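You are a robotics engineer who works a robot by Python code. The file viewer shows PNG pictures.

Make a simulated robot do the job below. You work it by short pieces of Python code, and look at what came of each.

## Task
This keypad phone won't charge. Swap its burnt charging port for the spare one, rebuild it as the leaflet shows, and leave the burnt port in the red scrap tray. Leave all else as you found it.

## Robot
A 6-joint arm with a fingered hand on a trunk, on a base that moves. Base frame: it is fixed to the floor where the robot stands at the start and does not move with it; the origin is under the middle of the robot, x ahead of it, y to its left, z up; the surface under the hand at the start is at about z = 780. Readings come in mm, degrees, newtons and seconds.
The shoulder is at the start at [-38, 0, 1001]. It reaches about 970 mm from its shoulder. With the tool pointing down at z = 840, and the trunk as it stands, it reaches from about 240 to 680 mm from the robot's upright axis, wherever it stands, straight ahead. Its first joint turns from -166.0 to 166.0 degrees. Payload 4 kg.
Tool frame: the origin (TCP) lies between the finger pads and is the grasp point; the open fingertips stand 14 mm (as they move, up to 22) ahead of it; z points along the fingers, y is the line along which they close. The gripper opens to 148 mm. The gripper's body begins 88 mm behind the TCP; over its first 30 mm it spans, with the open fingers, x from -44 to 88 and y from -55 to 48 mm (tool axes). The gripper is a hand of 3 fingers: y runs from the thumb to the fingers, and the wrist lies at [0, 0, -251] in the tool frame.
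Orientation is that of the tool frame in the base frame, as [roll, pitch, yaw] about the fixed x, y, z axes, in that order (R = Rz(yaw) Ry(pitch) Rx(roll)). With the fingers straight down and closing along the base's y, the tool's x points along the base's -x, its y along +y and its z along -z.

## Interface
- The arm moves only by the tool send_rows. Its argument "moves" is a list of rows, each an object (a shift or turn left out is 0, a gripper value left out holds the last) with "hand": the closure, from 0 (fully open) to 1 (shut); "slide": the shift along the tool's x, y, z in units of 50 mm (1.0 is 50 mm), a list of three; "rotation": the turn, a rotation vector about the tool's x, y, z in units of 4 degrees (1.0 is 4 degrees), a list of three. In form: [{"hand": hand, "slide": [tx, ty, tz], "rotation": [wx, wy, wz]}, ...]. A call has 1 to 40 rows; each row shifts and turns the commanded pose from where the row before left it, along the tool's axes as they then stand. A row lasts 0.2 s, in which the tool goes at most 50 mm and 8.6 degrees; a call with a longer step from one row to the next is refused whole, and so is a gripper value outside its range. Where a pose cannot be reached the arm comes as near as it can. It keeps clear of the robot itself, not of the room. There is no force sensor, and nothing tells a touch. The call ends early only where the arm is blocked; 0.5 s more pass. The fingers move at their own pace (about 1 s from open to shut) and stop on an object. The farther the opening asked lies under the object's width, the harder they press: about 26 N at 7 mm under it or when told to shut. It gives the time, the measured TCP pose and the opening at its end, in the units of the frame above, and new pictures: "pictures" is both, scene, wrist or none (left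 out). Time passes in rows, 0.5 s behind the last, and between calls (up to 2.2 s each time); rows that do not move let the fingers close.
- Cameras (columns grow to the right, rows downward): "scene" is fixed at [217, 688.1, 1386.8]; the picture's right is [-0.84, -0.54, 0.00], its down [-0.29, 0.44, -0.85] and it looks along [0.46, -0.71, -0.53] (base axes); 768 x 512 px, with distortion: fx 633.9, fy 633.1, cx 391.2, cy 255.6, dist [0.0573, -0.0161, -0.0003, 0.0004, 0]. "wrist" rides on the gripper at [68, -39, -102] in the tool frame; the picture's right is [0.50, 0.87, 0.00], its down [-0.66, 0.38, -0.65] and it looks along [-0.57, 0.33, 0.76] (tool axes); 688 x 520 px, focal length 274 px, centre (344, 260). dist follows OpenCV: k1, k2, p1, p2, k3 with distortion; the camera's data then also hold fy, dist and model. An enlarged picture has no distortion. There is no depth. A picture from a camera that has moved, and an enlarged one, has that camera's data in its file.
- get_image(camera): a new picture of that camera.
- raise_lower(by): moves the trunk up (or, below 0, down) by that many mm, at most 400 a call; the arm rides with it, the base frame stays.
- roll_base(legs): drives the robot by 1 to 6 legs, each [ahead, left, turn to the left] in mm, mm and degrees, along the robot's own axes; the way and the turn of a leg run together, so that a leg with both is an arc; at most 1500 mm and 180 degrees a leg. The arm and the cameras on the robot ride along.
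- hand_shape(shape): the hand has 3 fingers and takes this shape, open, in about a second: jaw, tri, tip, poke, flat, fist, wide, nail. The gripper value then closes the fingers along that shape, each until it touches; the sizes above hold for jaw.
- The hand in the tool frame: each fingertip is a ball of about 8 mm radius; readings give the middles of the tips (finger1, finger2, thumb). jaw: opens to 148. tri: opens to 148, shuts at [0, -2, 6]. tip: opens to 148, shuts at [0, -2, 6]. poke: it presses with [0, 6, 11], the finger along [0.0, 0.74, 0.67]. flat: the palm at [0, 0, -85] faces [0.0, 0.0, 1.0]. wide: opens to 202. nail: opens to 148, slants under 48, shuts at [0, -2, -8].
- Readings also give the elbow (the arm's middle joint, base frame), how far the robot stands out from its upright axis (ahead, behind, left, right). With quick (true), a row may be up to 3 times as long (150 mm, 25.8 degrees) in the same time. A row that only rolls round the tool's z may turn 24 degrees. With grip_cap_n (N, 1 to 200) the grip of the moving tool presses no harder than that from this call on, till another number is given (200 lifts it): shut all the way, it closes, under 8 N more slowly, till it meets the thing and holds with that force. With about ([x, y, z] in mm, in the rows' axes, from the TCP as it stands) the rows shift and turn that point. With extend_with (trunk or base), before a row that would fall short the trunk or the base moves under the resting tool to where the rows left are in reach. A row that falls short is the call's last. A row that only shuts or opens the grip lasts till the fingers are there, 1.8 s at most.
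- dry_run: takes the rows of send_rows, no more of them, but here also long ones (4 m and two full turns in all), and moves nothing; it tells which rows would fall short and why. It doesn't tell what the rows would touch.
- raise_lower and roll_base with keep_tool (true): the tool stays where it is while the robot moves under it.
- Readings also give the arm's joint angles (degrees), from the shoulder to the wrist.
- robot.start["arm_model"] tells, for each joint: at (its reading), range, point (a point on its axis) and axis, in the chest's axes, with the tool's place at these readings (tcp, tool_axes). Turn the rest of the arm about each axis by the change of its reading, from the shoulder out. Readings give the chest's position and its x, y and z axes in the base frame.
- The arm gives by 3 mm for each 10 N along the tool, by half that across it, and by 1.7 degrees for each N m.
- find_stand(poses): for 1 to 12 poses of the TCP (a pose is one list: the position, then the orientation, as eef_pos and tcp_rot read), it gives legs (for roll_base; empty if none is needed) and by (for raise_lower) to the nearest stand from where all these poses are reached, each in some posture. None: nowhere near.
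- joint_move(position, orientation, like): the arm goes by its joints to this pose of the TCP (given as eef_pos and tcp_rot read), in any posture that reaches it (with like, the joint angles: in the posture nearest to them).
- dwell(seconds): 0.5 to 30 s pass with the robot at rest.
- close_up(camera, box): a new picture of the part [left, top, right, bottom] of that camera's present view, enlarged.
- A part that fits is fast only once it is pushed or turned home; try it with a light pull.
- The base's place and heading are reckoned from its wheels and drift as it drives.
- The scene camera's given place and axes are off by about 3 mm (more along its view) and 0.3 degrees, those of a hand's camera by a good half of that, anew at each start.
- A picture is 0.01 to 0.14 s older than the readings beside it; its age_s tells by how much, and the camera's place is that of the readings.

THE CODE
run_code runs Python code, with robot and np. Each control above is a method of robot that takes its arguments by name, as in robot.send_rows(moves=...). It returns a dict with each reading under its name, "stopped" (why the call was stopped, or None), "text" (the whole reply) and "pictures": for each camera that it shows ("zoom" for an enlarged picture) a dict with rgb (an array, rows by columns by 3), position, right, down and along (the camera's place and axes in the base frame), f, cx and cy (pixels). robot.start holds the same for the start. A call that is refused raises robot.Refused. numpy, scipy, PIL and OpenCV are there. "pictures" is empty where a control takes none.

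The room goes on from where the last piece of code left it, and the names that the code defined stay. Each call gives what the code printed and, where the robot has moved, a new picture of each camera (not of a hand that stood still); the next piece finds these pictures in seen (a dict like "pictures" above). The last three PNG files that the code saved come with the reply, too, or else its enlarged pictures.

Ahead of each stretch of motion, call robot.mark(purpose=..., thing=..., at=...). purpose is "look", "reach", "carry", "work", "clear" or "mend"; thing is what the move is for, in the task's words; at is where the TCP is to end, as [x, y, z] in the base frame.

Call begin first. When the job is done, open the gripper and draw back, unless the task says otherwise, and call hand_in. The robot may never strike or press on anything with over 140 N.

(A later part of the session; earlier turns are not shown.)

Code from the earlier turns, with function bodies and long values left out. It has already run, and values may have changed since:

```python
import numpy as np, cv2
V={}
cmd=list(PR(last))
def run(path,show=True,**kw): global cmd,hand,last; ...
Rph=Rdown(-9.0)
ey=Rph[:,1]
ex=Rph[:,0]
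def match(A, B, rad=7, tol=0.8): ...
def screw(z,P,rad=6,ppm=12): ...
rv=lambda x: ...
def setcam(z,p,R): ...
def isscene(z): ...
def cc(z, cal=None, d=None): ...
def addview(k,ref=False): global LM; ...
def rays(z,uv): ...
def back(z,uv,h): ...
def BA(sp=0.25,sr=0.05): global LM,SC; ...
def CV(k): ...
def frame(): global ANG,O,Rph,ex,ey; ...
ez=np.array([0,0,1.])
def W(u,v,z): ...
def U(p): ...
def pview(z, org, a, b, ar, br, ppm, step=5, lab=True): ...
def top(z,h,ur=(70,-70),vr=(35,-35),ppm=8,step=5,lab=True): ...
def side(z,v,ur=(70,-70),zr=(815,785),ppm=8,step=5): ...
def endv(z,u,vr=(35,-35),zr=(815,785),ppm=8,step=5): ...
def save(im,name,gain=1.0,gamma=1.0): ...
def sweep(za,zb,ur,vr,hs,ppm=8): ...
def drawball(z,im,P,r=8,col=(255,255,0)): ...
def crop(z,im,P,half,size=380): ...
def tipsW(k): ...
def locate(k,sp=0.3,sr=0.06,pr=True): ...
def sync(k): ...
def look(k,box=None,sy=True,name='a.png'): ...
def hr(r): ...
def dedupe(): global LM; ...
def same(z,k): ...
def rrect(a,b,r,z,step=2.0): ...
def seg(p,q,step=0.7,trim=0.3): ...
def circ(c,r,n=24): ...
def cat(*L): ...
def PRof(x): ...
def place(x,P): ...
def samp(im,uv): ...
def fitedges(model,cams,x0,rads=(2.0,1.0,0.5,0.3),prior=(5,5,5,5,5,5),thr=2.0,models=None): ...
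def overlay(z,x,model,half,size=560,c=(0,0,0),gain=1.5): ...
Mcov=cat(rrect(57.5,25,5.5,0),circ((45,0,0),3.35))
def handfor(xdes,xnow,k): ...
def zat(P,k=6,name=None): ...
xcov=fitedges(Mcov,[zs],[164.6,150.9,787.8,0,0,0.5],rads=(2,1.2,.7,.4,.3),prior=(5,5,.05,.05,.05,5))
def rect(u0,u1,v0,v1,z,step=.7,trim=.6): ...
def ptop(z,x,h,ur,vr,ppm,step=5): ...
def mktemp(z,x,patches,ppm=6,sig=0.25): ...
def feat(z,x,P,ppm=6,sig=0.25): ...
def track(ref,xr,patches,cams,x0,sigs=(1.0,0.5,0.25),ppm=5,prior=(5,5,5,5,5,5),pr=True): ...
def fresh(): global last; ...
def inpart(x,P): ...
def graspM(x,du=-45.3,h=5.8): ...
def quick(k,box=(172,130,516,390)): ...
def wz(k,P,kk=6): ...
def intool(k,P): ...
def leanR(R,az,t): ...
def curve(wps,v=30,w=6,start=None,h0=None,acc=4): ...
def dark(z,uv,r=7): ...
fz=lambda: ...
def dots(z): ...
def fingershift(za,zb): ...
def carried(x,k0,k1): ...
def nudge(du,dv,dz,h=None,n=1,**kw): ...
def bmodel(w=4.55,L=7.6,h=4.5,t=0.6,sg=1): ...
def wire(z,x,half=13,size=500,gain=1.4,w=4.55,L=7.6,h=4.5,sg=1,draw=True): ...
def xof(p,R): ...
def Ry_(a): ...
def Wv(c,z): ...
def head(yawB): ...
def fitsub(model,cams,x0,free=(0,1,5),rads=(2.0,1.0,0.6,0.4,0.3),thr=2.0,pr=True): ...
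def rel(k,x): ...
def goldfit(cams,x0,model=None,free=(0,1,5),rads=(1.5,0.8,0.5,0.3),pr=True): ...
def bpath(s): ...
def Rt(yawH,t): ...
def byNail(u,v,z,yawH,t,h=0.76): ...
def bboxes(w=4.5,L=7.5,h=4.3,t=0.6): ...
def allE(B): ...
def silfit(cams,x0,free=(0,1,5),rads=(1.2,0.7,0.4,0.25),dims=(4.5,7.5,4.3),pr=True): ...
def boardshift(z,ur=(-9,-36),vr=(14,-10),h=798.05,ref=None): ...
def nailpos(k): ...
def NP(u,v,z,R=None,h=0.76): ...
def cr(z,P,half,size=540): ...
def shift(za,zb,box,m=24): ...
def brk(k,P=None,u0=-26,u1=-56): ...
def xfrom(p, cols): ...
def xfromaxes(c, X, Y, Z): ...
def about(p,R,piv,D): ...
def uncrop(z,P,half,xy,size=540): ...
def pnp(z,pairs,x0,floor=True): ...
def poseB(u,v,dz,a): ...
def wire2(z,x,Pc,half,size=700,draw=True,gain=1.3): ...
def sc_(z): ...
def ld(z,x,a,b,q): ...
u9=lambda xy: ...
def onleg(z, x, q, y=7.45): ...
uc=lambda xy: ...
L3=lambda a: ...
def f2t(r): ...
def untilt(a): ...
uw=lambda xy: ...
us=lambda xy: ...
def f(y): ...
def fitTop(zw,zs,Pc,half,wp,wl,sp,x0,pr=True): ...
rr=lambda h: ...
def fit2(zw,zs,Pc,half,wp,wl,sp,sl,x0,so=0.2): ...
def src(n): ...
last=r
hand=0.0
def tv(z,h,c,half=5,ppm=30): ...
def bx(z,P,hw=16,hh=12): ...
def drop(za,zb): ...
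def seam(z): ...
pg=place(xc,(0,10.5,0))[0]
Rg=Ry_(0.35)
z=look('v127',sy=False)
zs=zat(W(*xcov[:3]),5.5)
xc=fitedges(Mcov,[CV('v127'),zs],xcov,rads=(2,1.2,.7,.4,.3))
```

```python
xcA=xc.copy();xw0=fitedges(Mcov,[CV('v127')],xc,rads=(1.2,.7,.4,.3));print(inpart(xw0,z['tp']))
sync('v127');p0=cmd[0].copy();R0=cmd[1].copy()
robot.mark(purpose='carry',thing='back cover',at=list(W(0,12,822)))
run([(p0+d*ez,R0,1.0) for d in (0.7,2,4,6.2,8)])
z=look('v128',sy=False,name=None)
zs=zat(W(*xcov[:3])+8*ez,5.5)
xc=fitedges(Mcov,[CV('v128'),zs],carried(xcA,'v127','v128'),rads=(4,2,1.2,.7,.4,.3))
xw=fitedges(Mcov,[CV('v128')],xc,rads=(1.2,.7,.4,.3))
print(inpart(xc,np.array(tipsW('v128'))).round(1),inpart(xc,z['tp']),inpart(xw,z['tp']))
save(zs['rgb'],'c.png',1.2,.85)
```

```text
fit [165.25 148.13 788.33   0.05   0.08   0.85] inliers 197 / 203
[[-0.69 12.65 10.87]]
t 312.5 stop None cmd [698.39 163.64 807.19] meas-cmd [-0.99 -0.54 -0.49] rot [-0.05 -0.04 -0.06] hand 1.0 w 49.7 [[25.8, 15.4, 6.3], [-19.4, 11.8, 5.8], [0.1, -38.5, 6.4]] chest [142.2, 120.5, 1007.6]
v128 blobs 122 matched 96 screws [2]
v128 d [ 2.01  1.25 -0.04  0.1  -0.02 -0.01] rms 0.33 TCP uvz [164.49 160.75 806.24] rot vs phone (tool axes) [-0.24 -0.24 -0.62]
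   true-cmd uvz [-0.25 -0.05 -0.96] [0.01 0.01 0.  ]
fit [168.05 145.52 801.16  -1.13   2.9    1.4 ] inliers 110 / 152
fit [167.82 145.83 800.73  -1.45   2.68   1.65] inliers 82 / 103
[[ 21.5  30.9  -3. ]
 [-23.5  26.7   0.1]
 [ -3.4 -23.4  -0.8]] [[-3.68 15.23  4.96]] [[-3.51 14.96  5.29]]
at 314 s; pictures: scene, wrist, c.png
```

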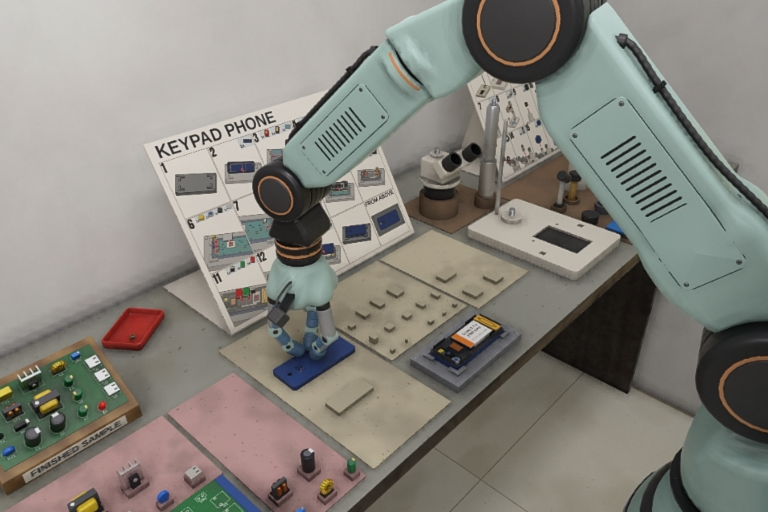

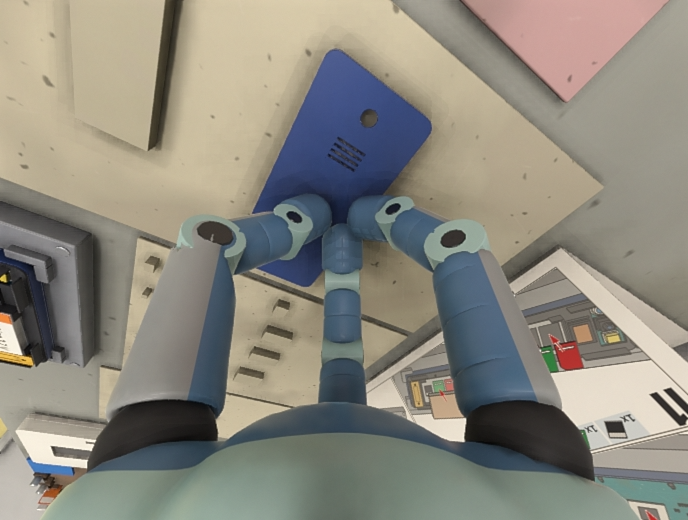

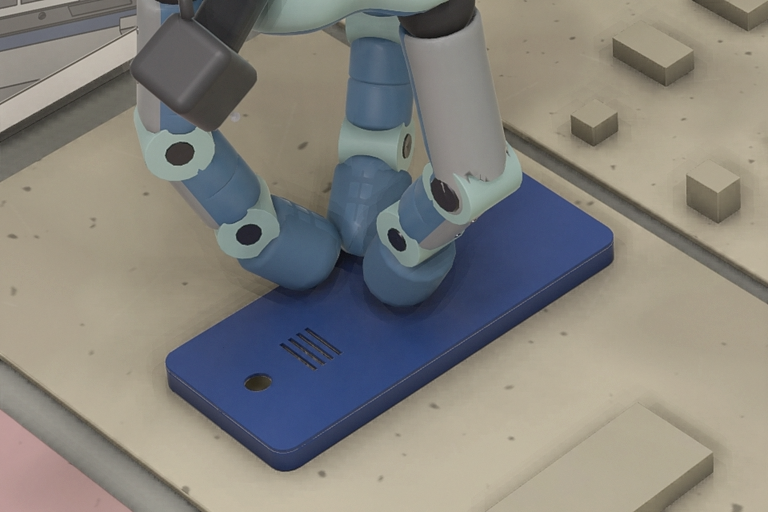

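```python
zs=zat(W(*xcov[:3]),5.5)
xcov2=fitedges(Mcov,[zs],[165.2,148.1,787.8,0,0,0.8],rads=(3,2,1.2,.7,.4,.3),prior=(5,5,.01,.02,.02,5))
ims=[]
for k in ('v0','v1','v126','v125'):
    im=V[k]['rgb'];print(k,im.shape,V[k]['read']['fingertips'],V[k]['f'],V[k]['cx'],V[k]['cy'])
    ims.append(cv2.resize(im[400:1400,1350:2550],(720,600),interpolation=cv2.INTER_AREA))
save(np.vstack([np.hstack(ims[:2]),np.hstack(ims[2:])]),'b.png',1.2,.85)
```

```text
fit [167.13 143.97 787.8   -1.5   -0.94  -1.04] inliers 156 / 189
v0 (1560, 2064, 3) [[70.6, 41.2, 5.9], [-71.0, 40.6, 5.5], [0.2, -82.2, 6.9]] 1096.8 1376.0 1040.0
v1 (2080, 2752, 3) [[48.5, 27.9, 6.2], [-47.6, 28.5, 6.0], [0.4, -55.9, 6.1]] 1096.8 1376.0 1040.0
v126 (2080, 2752, 3) [[40.5, 23.9, 6.2], [-41.6, 23.2, 5.6], [-0.2, -47.4, 6.7]] 1096.8 1376.0 1040.0
v125 (2080, 2752, 3) [[31.3, 19.6, 5.7], [-32.0, 18.6, 5.6], [0.2, -36.4, 5.4]] 1096.8 1376.0 1040.0
at 314 s; pictures: b.png
```

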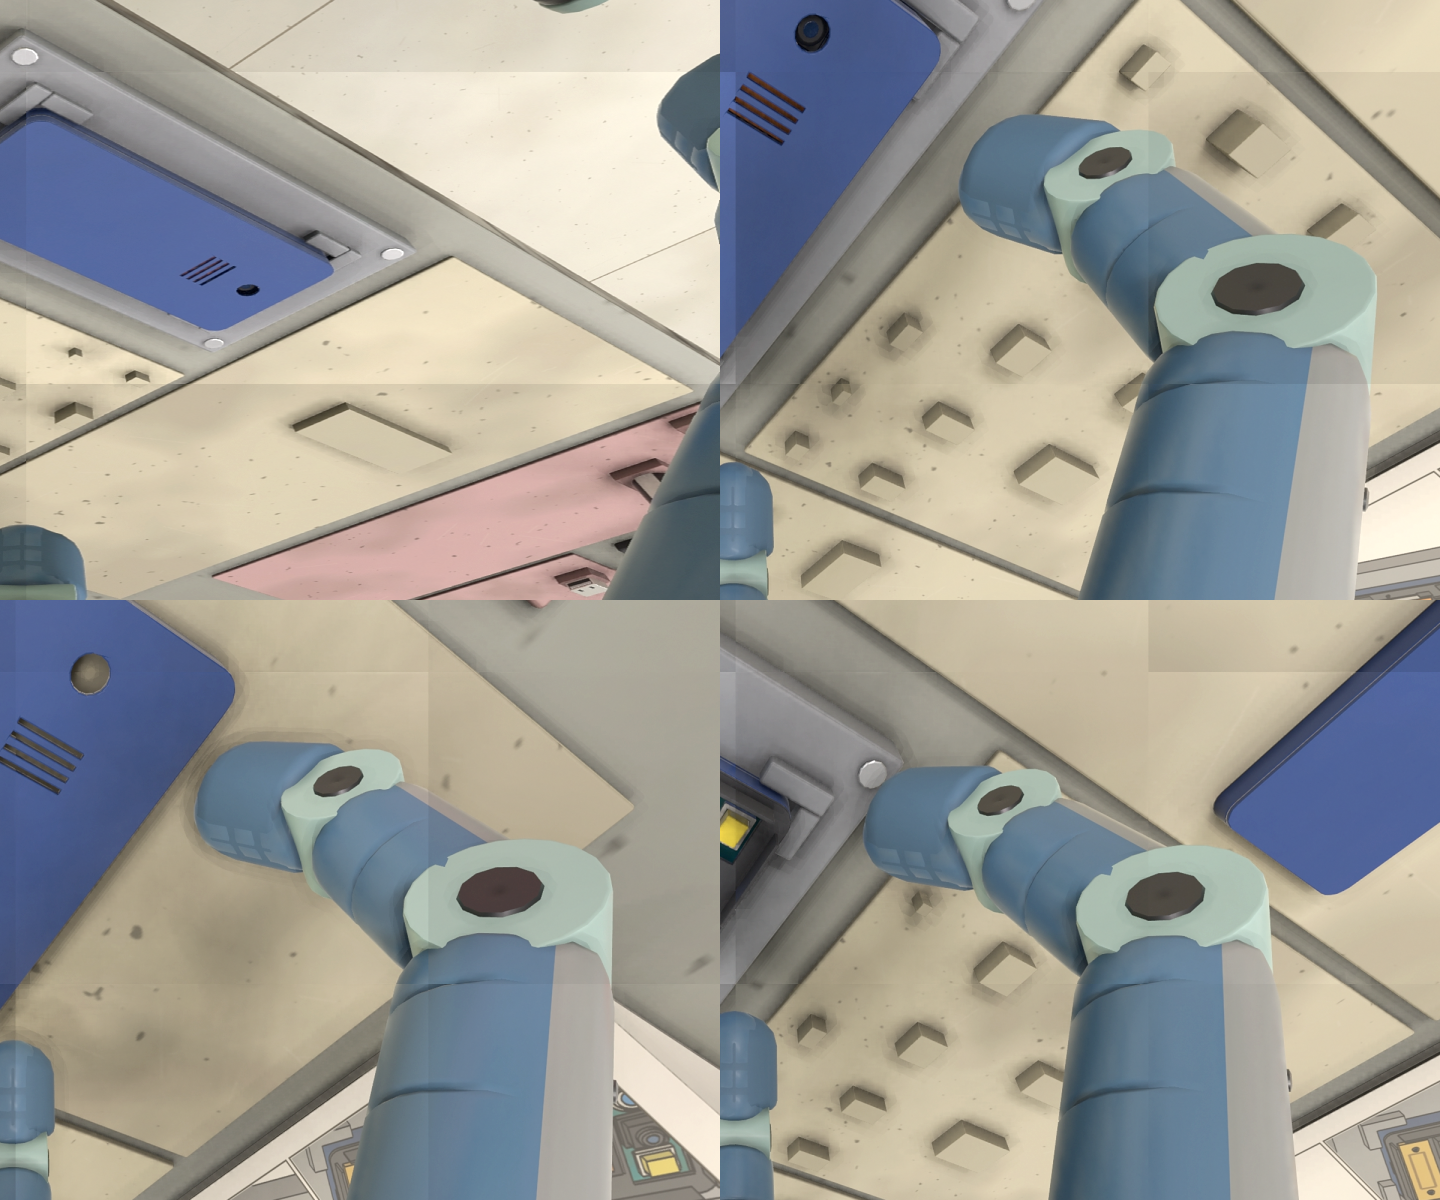

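```python
im0=robot.start['pictures']['wrist']['rgb'];save(cv2.resize(im0[80:330,440:688],(992,1000),interpolation=cv2.INTER_CUBIC),'b.png',1.2,.85)
camp=np.array([68,-39,-102.]);Rr=np.array([0.5,0.866,0]);Al=np.array([-0.57,0.33,0.76]);Al/=np.linalg.norm(Al);Dn=np.cross(Al,Rr);Dn/=np.linalg.norm(Dn);print(Dn)
e1_=np.array([0.866,0.5,0]);t1_=np.array([0.5,-0.866,0])
def rz(px,py,w):
    d=Al+Rr*(px-1376)/1096.8+Dn*(py-1040)/1096.8;s=(w-camp@t1_)/(d@t1_);P=camp+s*d;return np.array([P@e1_,P[2]])
obs={'v1':((1105-720,162),(1258-720,289),56),'v126':((338,780-600),(500,891-600),47.3),'v125':((1000-720,800-600),(1165-720,896-600),36.8)}
for w in (9,10.5,12):
  for k,(a,b,r_) in obs.items():
    D=rz(1350+a[0]/0.6,400+a[1]/0.6,w);Pp=rz(1350+b[0]/0.6,400+b[1]/0.6,w+1.5);v=np.array([r_,5.9])-D;v2=D-Pp
    print(w,k,r_,D.round(1),'len',np.linalg.norm(v).round(1),'slope',np.degrees(np.arctan2(v[1],-v[0])).round(1),'mid',np.linalg.norm(v2).round(1),np.degrees(np.arctan2(v2[1],-v2[0])).round(1))
save(cr(zs,W(165,148,788),75,900),'c.png',1.2,.85)
```

```text
[-0.65  0.38 -0.65]
9 v1 56 [ 66.3 -10.5] len 19.4 slope 58.0 mid 35.5 89.2
9 v126 47.3 [60.1 -9.6] len 20.1 slope 50.4 mid 35.0 83.4
9 v125 36.8 [52.1 -7.7] len 20.5 slope 41.7 mid 35.2 77.2
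10.5 v1 56 [ 65.6 -12.8] len 21.0 slope 63.0 mid 34.6 89.3
10.5 v126 47.3 [ 59.6 -11.9] len 21.6 slope 55.5 mid 34.2 83.4
10.5 v125 36.8 [ 51.8 -10.2] len 22.0 slope 47.0 mid 34.4 77.3
12 v1 56 [ 64.9 -15.2] len 22.9 slope 67.2 mid 33.8 89.3
12 v126 47.3 [ 59.  -14.3] len 23.3 slope 59.9 mid 33.3 83.4
12 v125 36.8 [ 51.5 -12.6] len 23.6 slope 51.5 mid 33.5 77.3
at 314 s; pictures: b.png, c.png
```

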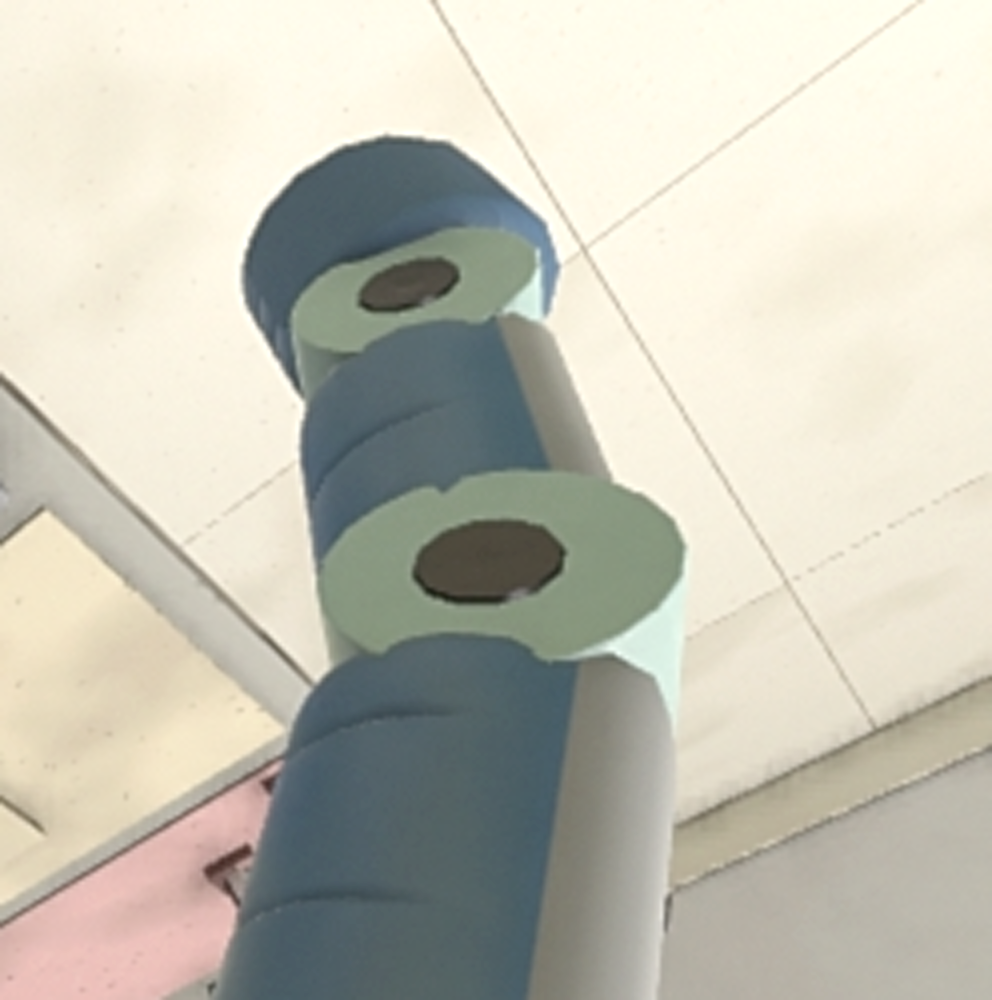

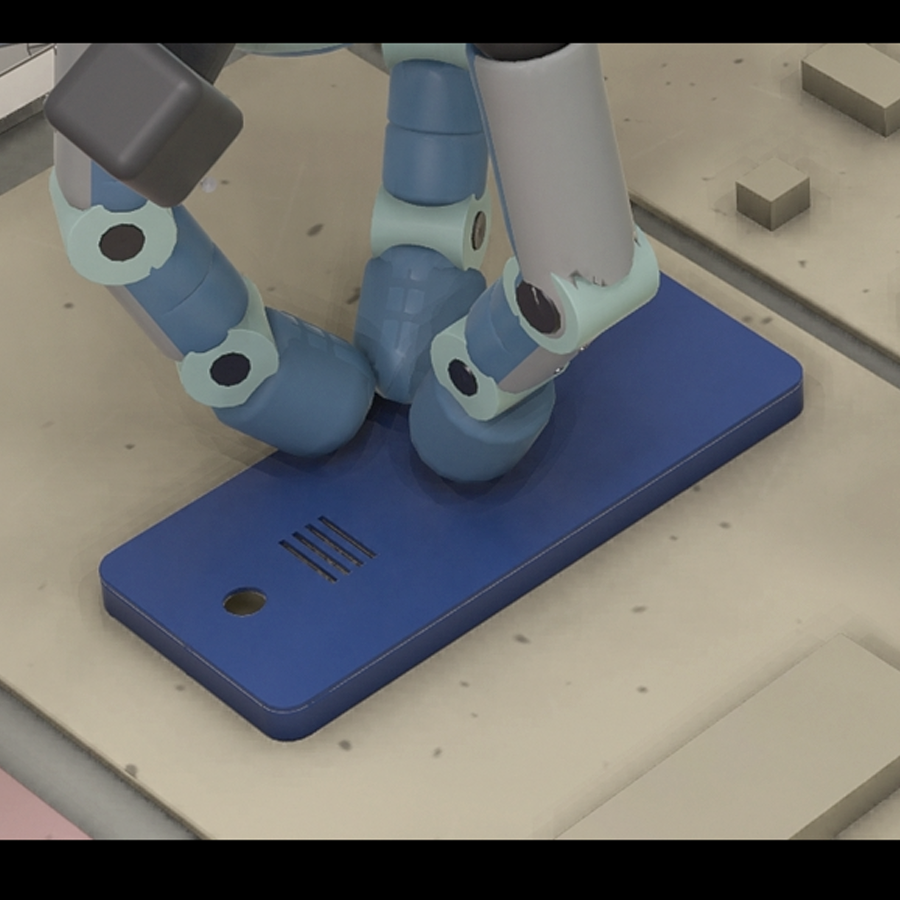

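```python
best=None
for x0 in ([165.2,148.1,787.8,0,0,0.8],[166,146,787.8,0,0,0],[167,144,787.8,0,0,-1],[166,145,787.8,0,0,2]):
    x=fitedges(Mcov,[zs,CV('v128')],x0,rads=(3,2,1.2,.7,.4,.3),prior=(5,5,.05,.05,.05,5))
save(np.hstack([top(zs,787.8,(230,100),(180,112),6),top(CV('v128'),787.8,(230,100),(180,112),6)]),'b.png',1.3,.8)
print(last['text'])
```

```text
fit [166.79 144.6  787.32  -1.8   -0.93  -0.84] inliers 243 / 320
fit [166.81 143.94 787.54  -1.88  -0.65  -1.36] inliers 281 / 349
fit [166.79 143.9  787.44  -2.1   -0.6   -1.45] inliers 273 / 345
fit [166.81 143.94 787.54  -1.84  -0.66  -1.36] inliers 275 / 349
clock: 312.5
eef_pos: [697.4, 163.1, 806.7]
tcp_rot: [179.7, 0.3, 81.0]
grip_width: 49.7
shape: jaw
fingertips: [[25.8, 15.4, 6.3], [-19.4, 11.8, 5.8], [0.1, -38.5, 6.4]]
joint angles: [-4.7, 25.9, 0.0, 98.1, -1.8, 44.6, 15.2]
elbow: [425.9, 136.6, 1274.4]
joints allow a turn about the tool's z of: [150.0, -180.0]
trunk travel left (down, up): [-150.0, 167.0]
robot x, y, heading: [208.8, 121.2, 0.4]
stands out: [540.0, 316.0, 334.0, 260.0]
chest position: [142.2, 120.5, 1007.6]
chest axes: [[0.9806, 0.0035, -0.1961], [-0.0036, 1.0, 0.0], [0.1961, 0.0007, 0.9806]]
at 314 s; pictures: b.png
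```

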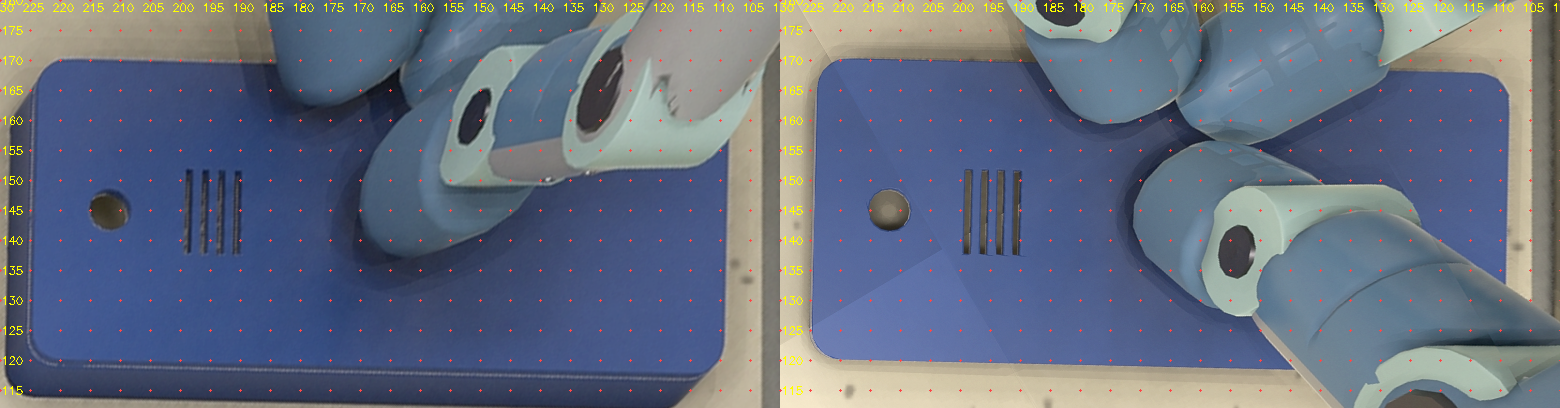

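```python
sync('v128')
sgT=np.sign((rv(3*ex)@(-ey))[2])   # +: thumb side up
def endpose(xc,zf,tilt=3.0,dv=0.0,rc=75.0):
    R=rv([0,0,xc[5]])@rv(sgT*tilt*ex)@Rph
    c=W(xc[0],xc[1]+dv,zf)
    return c-R@np.array([0,rc/2,5.9]),R
xcov2=np.array([166.8,144.1,787.8,0,0,-1.2])
pH,RH=endpose(xcov2,802.0);print(U(pH),[U(pH+RH@np.array(t)).round(1) for t in ([0.866*79,39.5,5.9],[-0.866*79,39.5,5.9],[0,-79,5.9],[0,-70,5.9])])
robot.mark(purpose='mend',thing='back cover',at=list(pH))
p0=cmd[0].copy();R0=cmd[1].copy()
run(curve([(p0+6*ez,R0,0.85,3),(W(166,135,816),RH,0.35,7),(pH+3*ez,RH,hr(79),7),(pH,RH,hr(79),2)],acc=2,h0=0.9),grip_cap_n=8)
z=look('v129',sy=False)
zs=zat(W(165,140,790),4.5)
xc=fitedges(Mcov,[CV('v129'),zs],xcov2,rads=(3,2,1.2,.7,.4,.3))
print(inpart(xc,np.array(tipsW('v129'))).round(1),inpart(xc,z['tp']))
save(zs['rgb'],'c.png',1.2,.85)
```

```text
[167.58 106.97 809.85] [array([235.2, 147.5, 801.9]), array([ 98.4, 144.7, 801.9]), array([169.2,  27.8, 808.1]), array([169. ,  36.8, 807.6])]
t 316.9 stop None cmd [645.79 175.38 809.85] meas-cmd [-1.49 -0.58  0.65] rot [-0.06 -0.29 -0.13] hand 0.043 w 140.5 [[68.9, 40.1, 6.6], [-67.6, 40.3, 6.2], [0.6, -78.8, 6.6]] chest [142.2, 120.5, 1007.6]
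v129 blobs 143 matched 123 screws [1, 2]
v129 d [ 0.56  0.16  0.13 -0.07  0.    0.08] rms 0.18 TCP uvz [168.29 106.46 810.42] rot vs phone (tool axes) [2.78 0.06 1.33]
   true-cmd uvz [ 0.71 -0.51  0.57] [-0.22  0.03  0.13]
fit [166.96 143.67 788.35   0.     0.05  -1.22] inliers 395 / 403
[[  69.4    2.6   13.5]
 [ -67.1    2.6   14. ]
 [   1.3 -116.3   19.3]] [[  0.56 -37.23  22.07]]
at 317 s; pictures: scene, wrist, a.png, c.png
```

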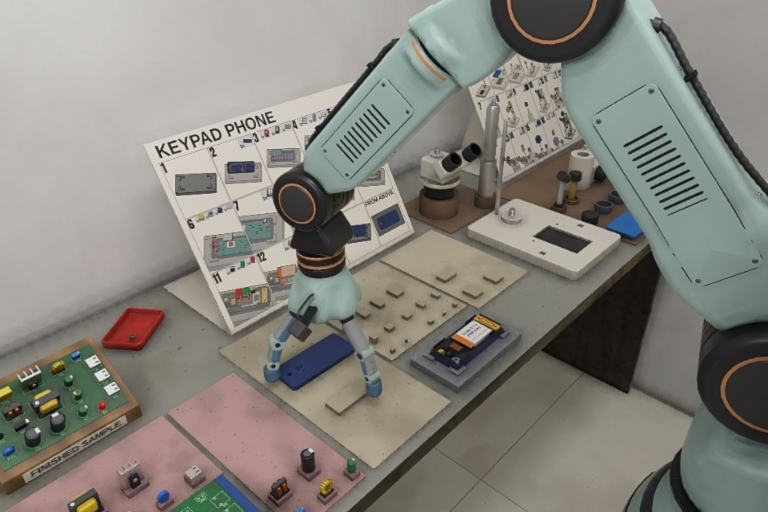

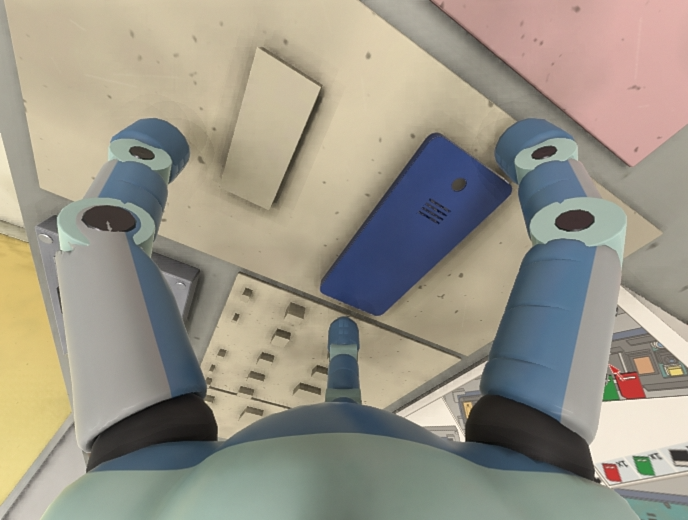

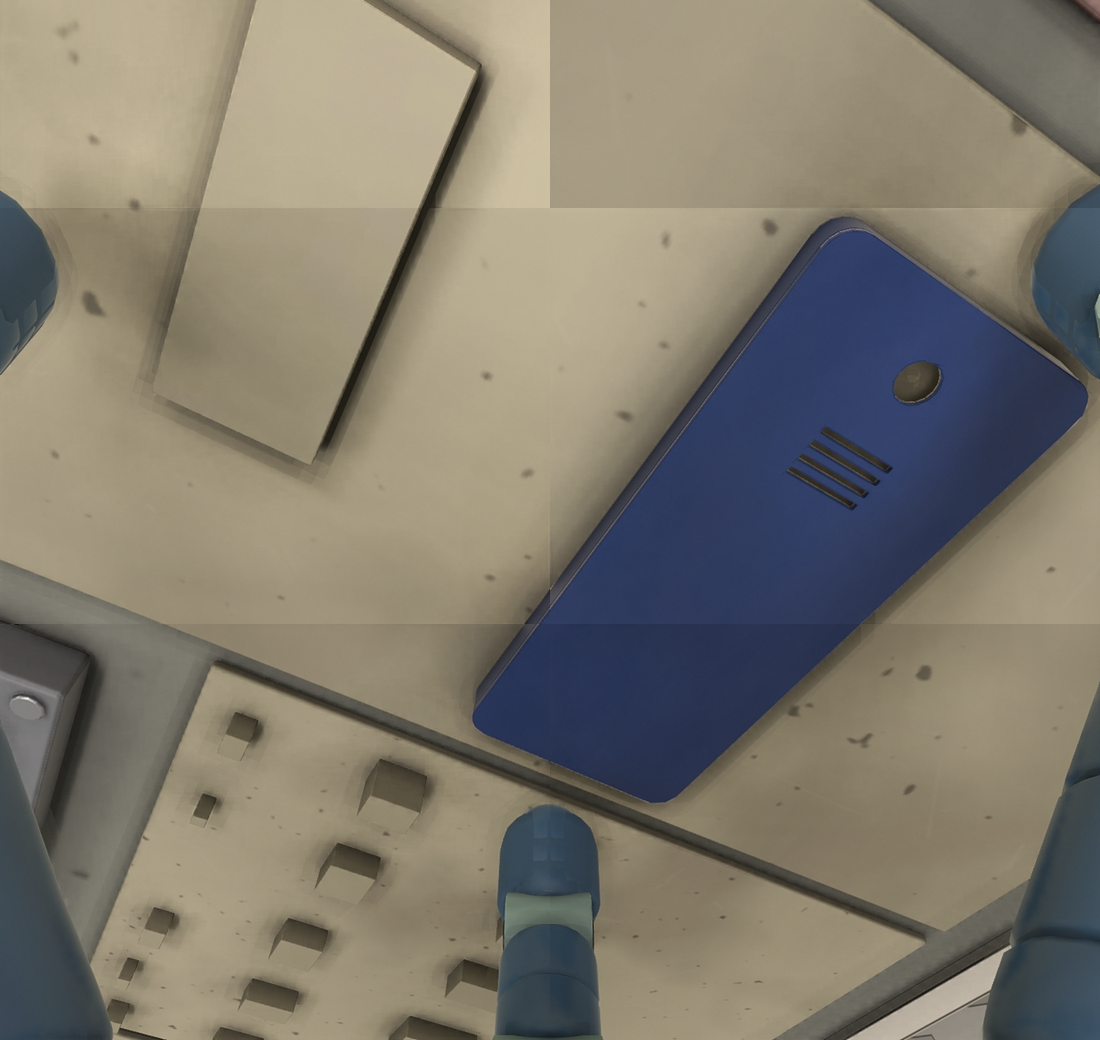

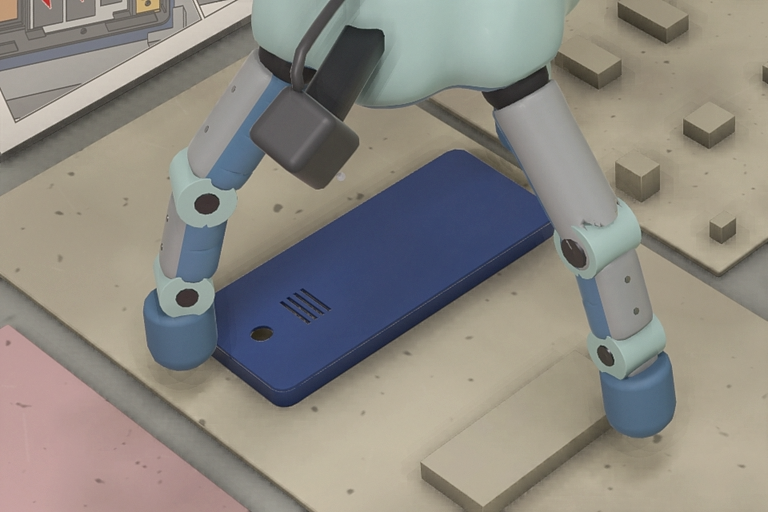

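```python
sync('v129');xcB=xc.copy()
pG,RG=endpose(xcB,791.6,dv=0.0);print(U(pG))
robot.mark(purpose='reach',thing='back cover',at=list(pG))
run(curve([(pG+4*ez,RG,hr(79),2.5),(pG,RG,hr(79),1.5)],acc=1)+[(pG,RG,hr(70))]*2,grip_cap_n=2.5)
z=look('v130',sy=False,name=None)
xc=fitedges(Mcov,[CV('v130'),zat(W(165,140,790),4.5)],xcB,rads=(3,2,1.2,.7,.4,.3))
print(inpart(xc,np.array(tipsW('v130'))).round(1),inpart(xc,z['tp']),[U(t).round(1) for t in tipsW('v130')])
zs=zat(W(215,140,790),9);save(zs['rgb'],'c.png',1.3,.8)
```

```text
[167.75 106.54 799.45]
t 323.6 stop None cmd [645.4  175.62 799.45] meas-cmd [ 0.4  -0.52 -0.15] rot [ 0.41  0.02 -0.11] hand 0.163 w 128.8 [[63.5, 34.7, 6.5], [-63.9, 34.3, 5.7], [0.1, -70.5, 7.0]] chest [142.2, 120.4, 1007.6]
v130 blobs 118 matched 107 screws [1]
v130 d [ 0.62  0.69 -0.61 -0.07  0.01 -0.01] rms 0.18 TCP uvz [168.12 106.97 799.16] rot vs phone (tool axes) [3.08 0.45 1.33]
   true-cmd uvz [ 0.37  0.43 -0.3 ] [0.08 0.42 0.1 ]
fit [168.15 140.82 788.4    0.07   0.09  -1.7 ] inliers 366 / 393
[[  62.7    0.1    2.8]
 [ -64.7    0.5    2.9]
 [  -1.3 -104.6    7.4]] [[ -1.02 -33.85  10.72]] [array([230.9, 142.8, 791.3]), array([103.5, 139.4, 791.2]), array([169.9,  36.2, 796. ])]
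at 324 s; pictures: scene, wrist, c.png
```

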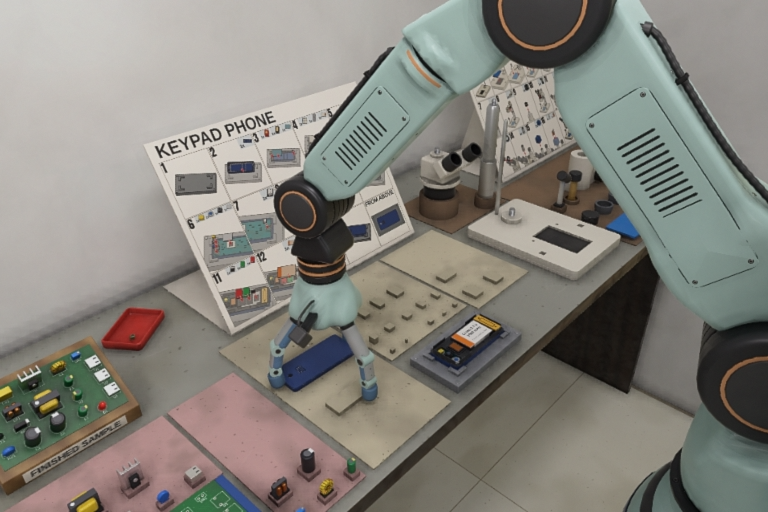

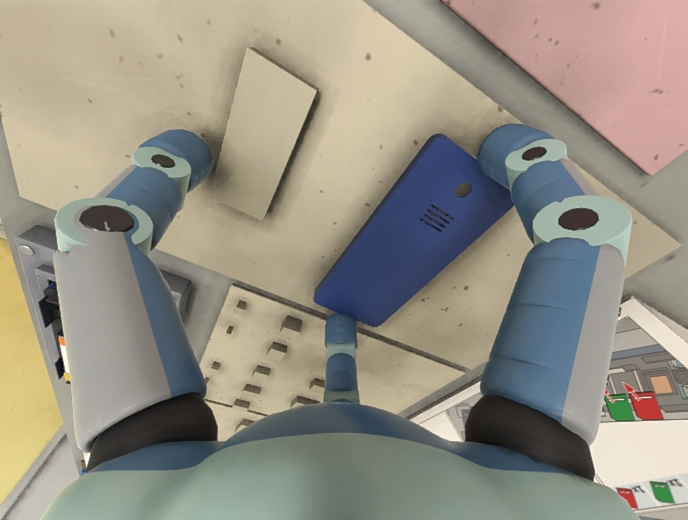

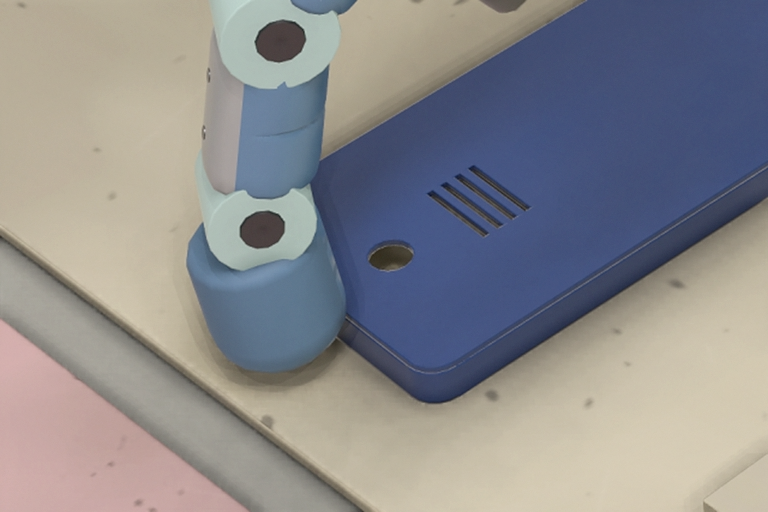

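```python
sync('v130');T=tipsW('v130');piv=(T[0]+T[1])/2
p0=cmd[0].copy();R0=cmd[1].copy()
path=[]
for i,d in enumerate((0.7,1.5,2.3,3.0)):
    p,R=about(p0,R0,piv,rv(sgT*0.2*(i+1)*ex));path.append((p-d*ez,R,hand))
run(path)
z=look('v131',sy=False,name=None)
xc=fitedges(Mcov,[CV('v131'),zat(W(165,140,790),4.5)],xc,rads=(2,1.2,.7,.4,.3))
print(inpart(xc,np.array(tipsW('v131'))).round(1),inpart(xc,z['tp']),[U(t).round(1) for t in tipsW('v131')])
zs=zat(W(215,140,790),9);save(zs['rgb'],'c.png',1.3,.8)
```

```text
t 324.6 stop None cmd [646.   175.9  796.63] meas-cmd [ 0.   -1.1   2.17] rot [-0.33 -0.12  0.11] hand 0.163 w 128.8 [[63.8, 35.2, 6.8], [-63.9, 34.3, 5.7], [0.1, -70.5, 7.0]] chest [141.8, 120.4, 1007.7]
v131 blobs 124 matched 109 screws [1]
v131 d [ 1.28 -0.09 -0.66 -0.13 -0.05  0.01] rms 0.21 TCP uvz [167.88 107.34 798.58] rot vs phone (tool axes) [3.69 0.1  1.32]
   true-cmd uvz [-0.24  0.25  1.95] [-0.19 -0.35  0.  ]
fit [167.88 140.87 788.36   0.04   0.09  -1.66] inliers 365 / 384
[[  63.     0.8    1.1]
 [ -64.7    0.7    2.4]
 [  -1.3 -104.3    7.7]] [[ -0.95 -33.52  10.2 ]] [array([230.9, 143.5, 789.6]), array([103.2, 139.7, 790.6]), array([169.6,  36.6, 796.1])]
at 325 s; pictures: scene, wrist, c.png
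```

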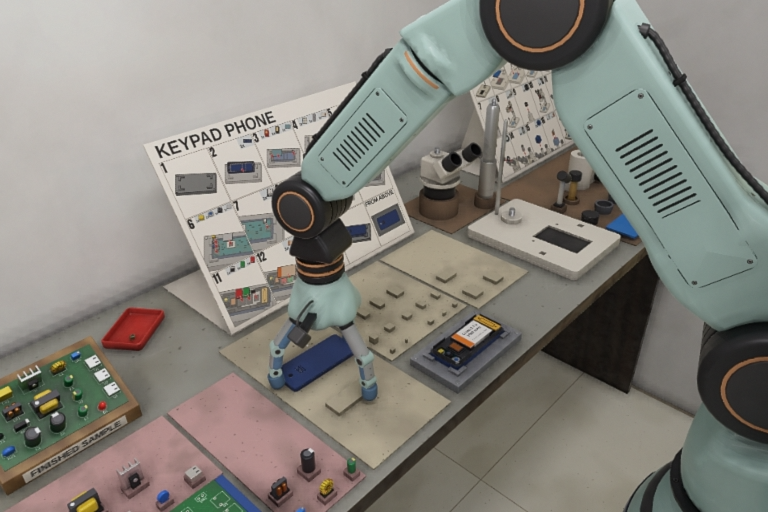

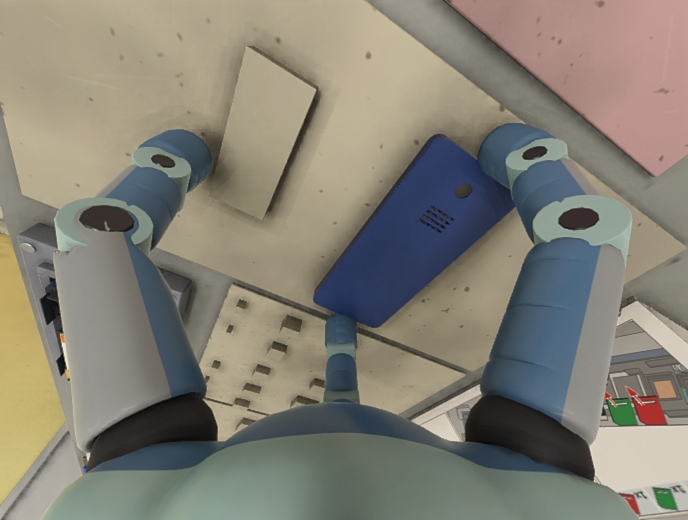

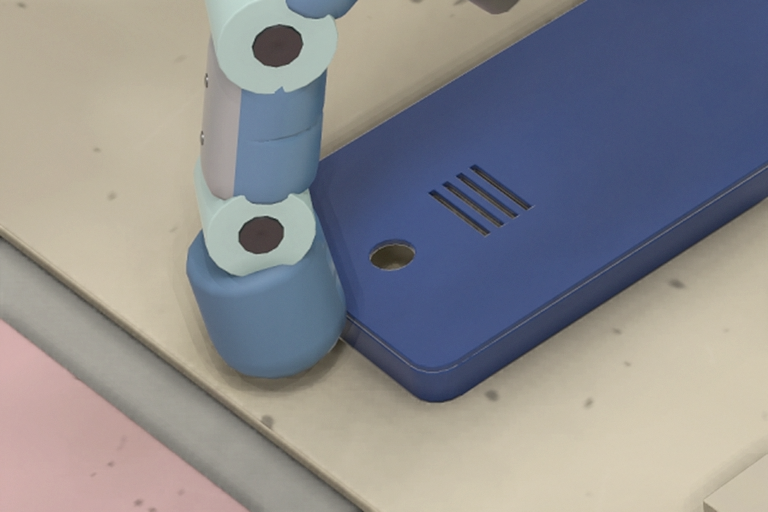

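```python
xcC=xc.copy();xwC=fitedges(Mcov,[CV('v131')],xc,rads=(1.2,.7,.4,.3))
def fmid(k,x):
    z=CV(k);return inpart(x,np.array([z['tp']+z['tR']@np.array([s*63.8,34.8,6.0]) for s in (1,-1)])).round(2)
print(fmid('v131',xcC))
p0=cmd[0].copy();R0=cmd[1].copy()
robot.mark(purpose='carry',thing='back cover',at=list(p0+6.5*ez))
run([(p0+d*ez,R0,hand) for d in (1.5,3,4.5,5.8,6.5)],grip_cap_n=1.5)
z=look('v132',sy=False,name=None)
zs=zat(W(165,140,790),4.5)
xc=fitedges(Mcov,[CV('v132'),zs],xcC+[0,0,2.5,0,0,0],rads=(3,2,1.2,.7,.4,.3))
print(fmid('v132',xc))
save(zs['rgb'],'c.png',1.3,.8)
```

```text
fit [167.91 140.78 788.55   0.07   0.23  -1.58] inliers 178 / 196
[[ 63.05   0.46   1.95]
 [-64.55   1.2    2.03]]
t 325.8 stop None cmd [646.   175.9  803.13] meas-cmd [-0.5  -0.9   0.47] rot [-0.27  0.17  0.01] hand 0.163 w 129.4 [[63.0, 35.2, 6.0], [-63.9, 34.3, 5.7], [0.0, -71.2, 7.2]] chest [142.1, 120.5, 1007.6]
v132 blobs 125 matched 109 screws [1]
v132 d [ 0.56  1.37 -0.78  0.04  0.03  0.05] rms 0.19 TCP uvz [167.76 106.91 802.93] rot vs phone (tool axes) [4.04 0.16 1.33]
   true-cmd uvz [-0.36 -0.18 -0.2 ] [ 0.16 -0.29  0.01]
fit [167.65 140.5  790.5    1.06  -0.56  -1.39] inliers 368 / 387
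[[ 63.1    0.56   4.76]
 [-64.49   0.7    3.24]]
at 326 s; pictures: scene, wrist, c.png
```

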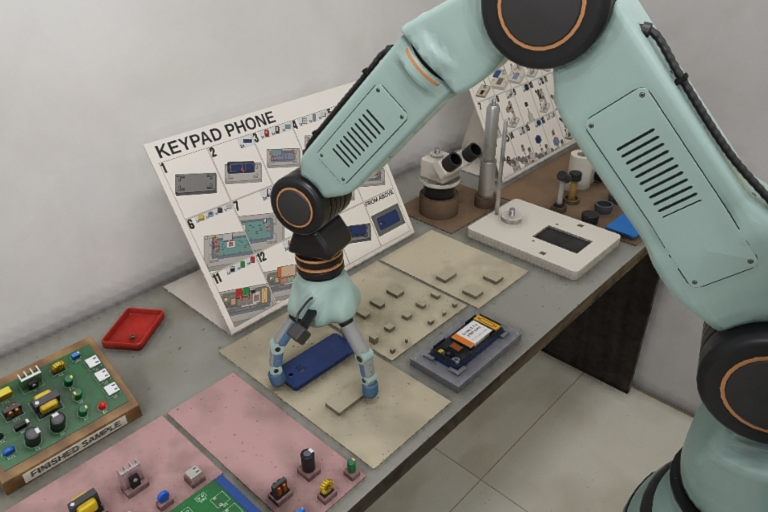

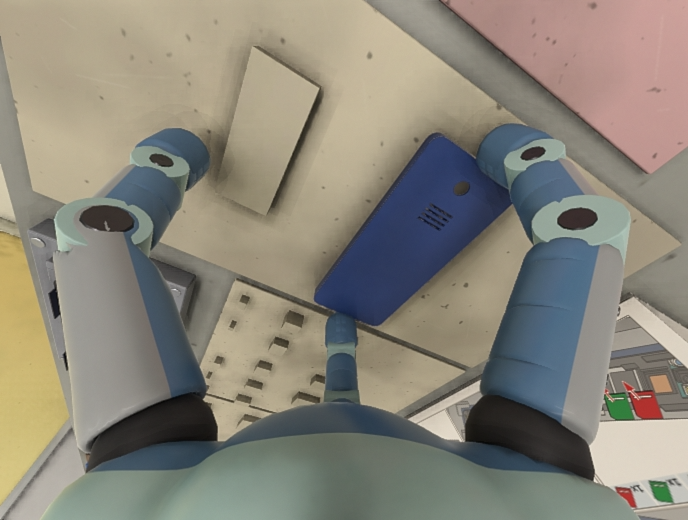

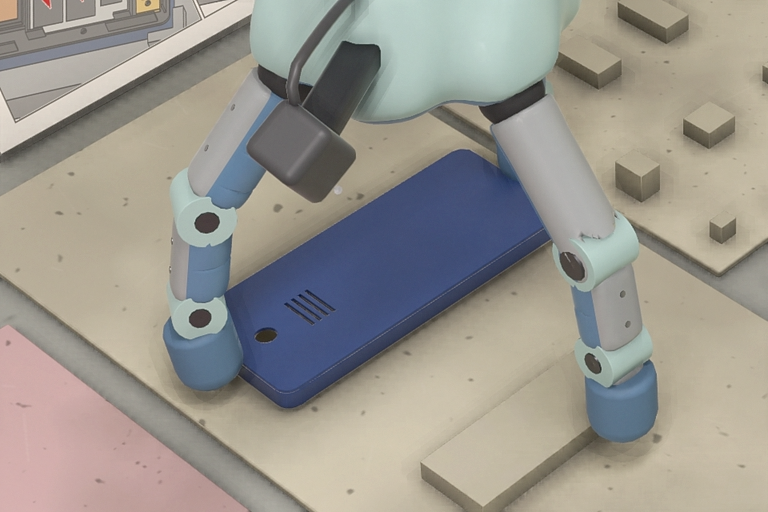

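```python
xcD=xc.copy()
r=robot.dwell(seconds=2);last=r;print(r['clock'],r['grip_width'],r['fingertips'])
z=look('v133',sy=False,name=None)
zs2=zat(W(165,140,790),4.5)
xc=fitedges(Mcov,[CV('v133'),zs2],xcD,rads=(3,2,1.2,.7,.4,.3))
print(fmid('v133',xc))
save(zs2['rgb'],'c.png',1.3,.8)
```

```text
327.8 129.8 [[64.1, 35.2, 6.4], [-63.9, 34.3, 5.7], [0.0, -71.2, 7.2]]
v133 blobs 124 matched 109 screws [1]
v133 d [ 0.59  1.28 -0.74  0.04  0.03  0.05] rms 0.19 TCP uvz [167.78 106.91 802.87] rot vs phone (tool axes) [4.06 0.16 1.32]
   true-cmd uvz [-0.35 -0.18 -0.26] [ 0.18 -0.29  0.  ]
fit [167.89 140.66 790.27   0.72  -0.73  -1.62] inliers 367 / 387
[[ 62.86   0.17   5.08]
 [-64.72   0.84   3.21]]
at 336 s; pictures: scene, wrist, c.png
```

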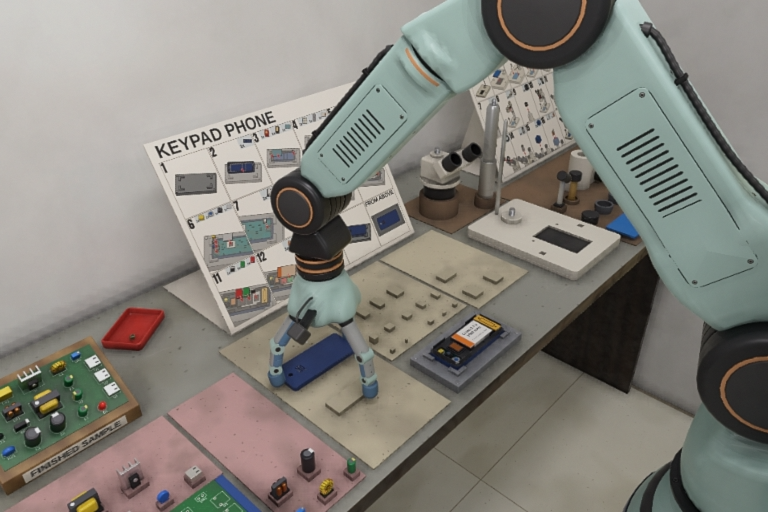

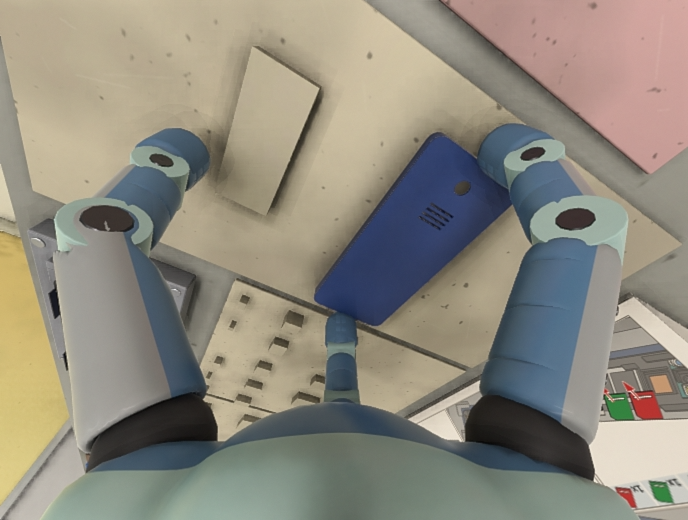

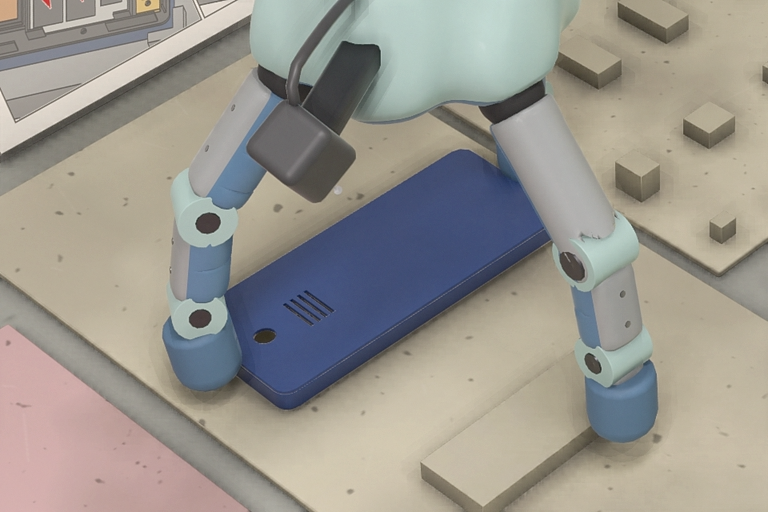

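```python
p0=cmd[0].copy();R0=cmd[1].copy()
robot.mark(purpose='mend',thing='back cover',at=list(p0))
run([(p0-d*ez,R0,hand) for d in (1.5,3.3,5,6.0,6.4,6.4,5.4,4.2,2.8,1.2,0,-0.8)])
z=look('v134',sy=False,name=None)
zs2=zat(W(165,140,790),4.5)
xc=fitedges(Mcov,[CV('v134'),zs2],xcC+[0,0,4,0,0,0],rads=(3,2,1.2,.7,.4,.3))
print(fmid('v134',xc))
save(zs2['rgb'],'c.png',1.3,.8)
```

```text
t 338.5 stop None cmd [646.   175.9  803.93] meas-cmd [-0.4  -0.5   1.67] rot [-0.27  0.17  0.01] hand 0.163 w 129.9 [[63.7, 35.1, 5.1], [-63.9, 34.3, 5.7], [0.0, -71.2, 7.2]] chest [142.2, 120.5, 1007.6]
v134 blobs 121 matched 109 screws [1, 2]
v134 d [ 1.18 -0.87 -0.94 -0.03  0.03  0.03] rms 0.22 TCP uvz [167.84 106.82 804.09] rot vs phone (tool axes) [4.06 0.15 1.32]
   true-cmd uvz [-0.28 -0.27  0.16] [ 0.18 -0.29  0.  ]
fit [167.98 140.49 791.17   0.39  -0.83  -1.77] inliers 365 / 384
[[ 62.82   0.12   5.5 ]
 [-64.76   1.1    3.42]]
at 346 s; pictures: scene, wrist, c.png
```

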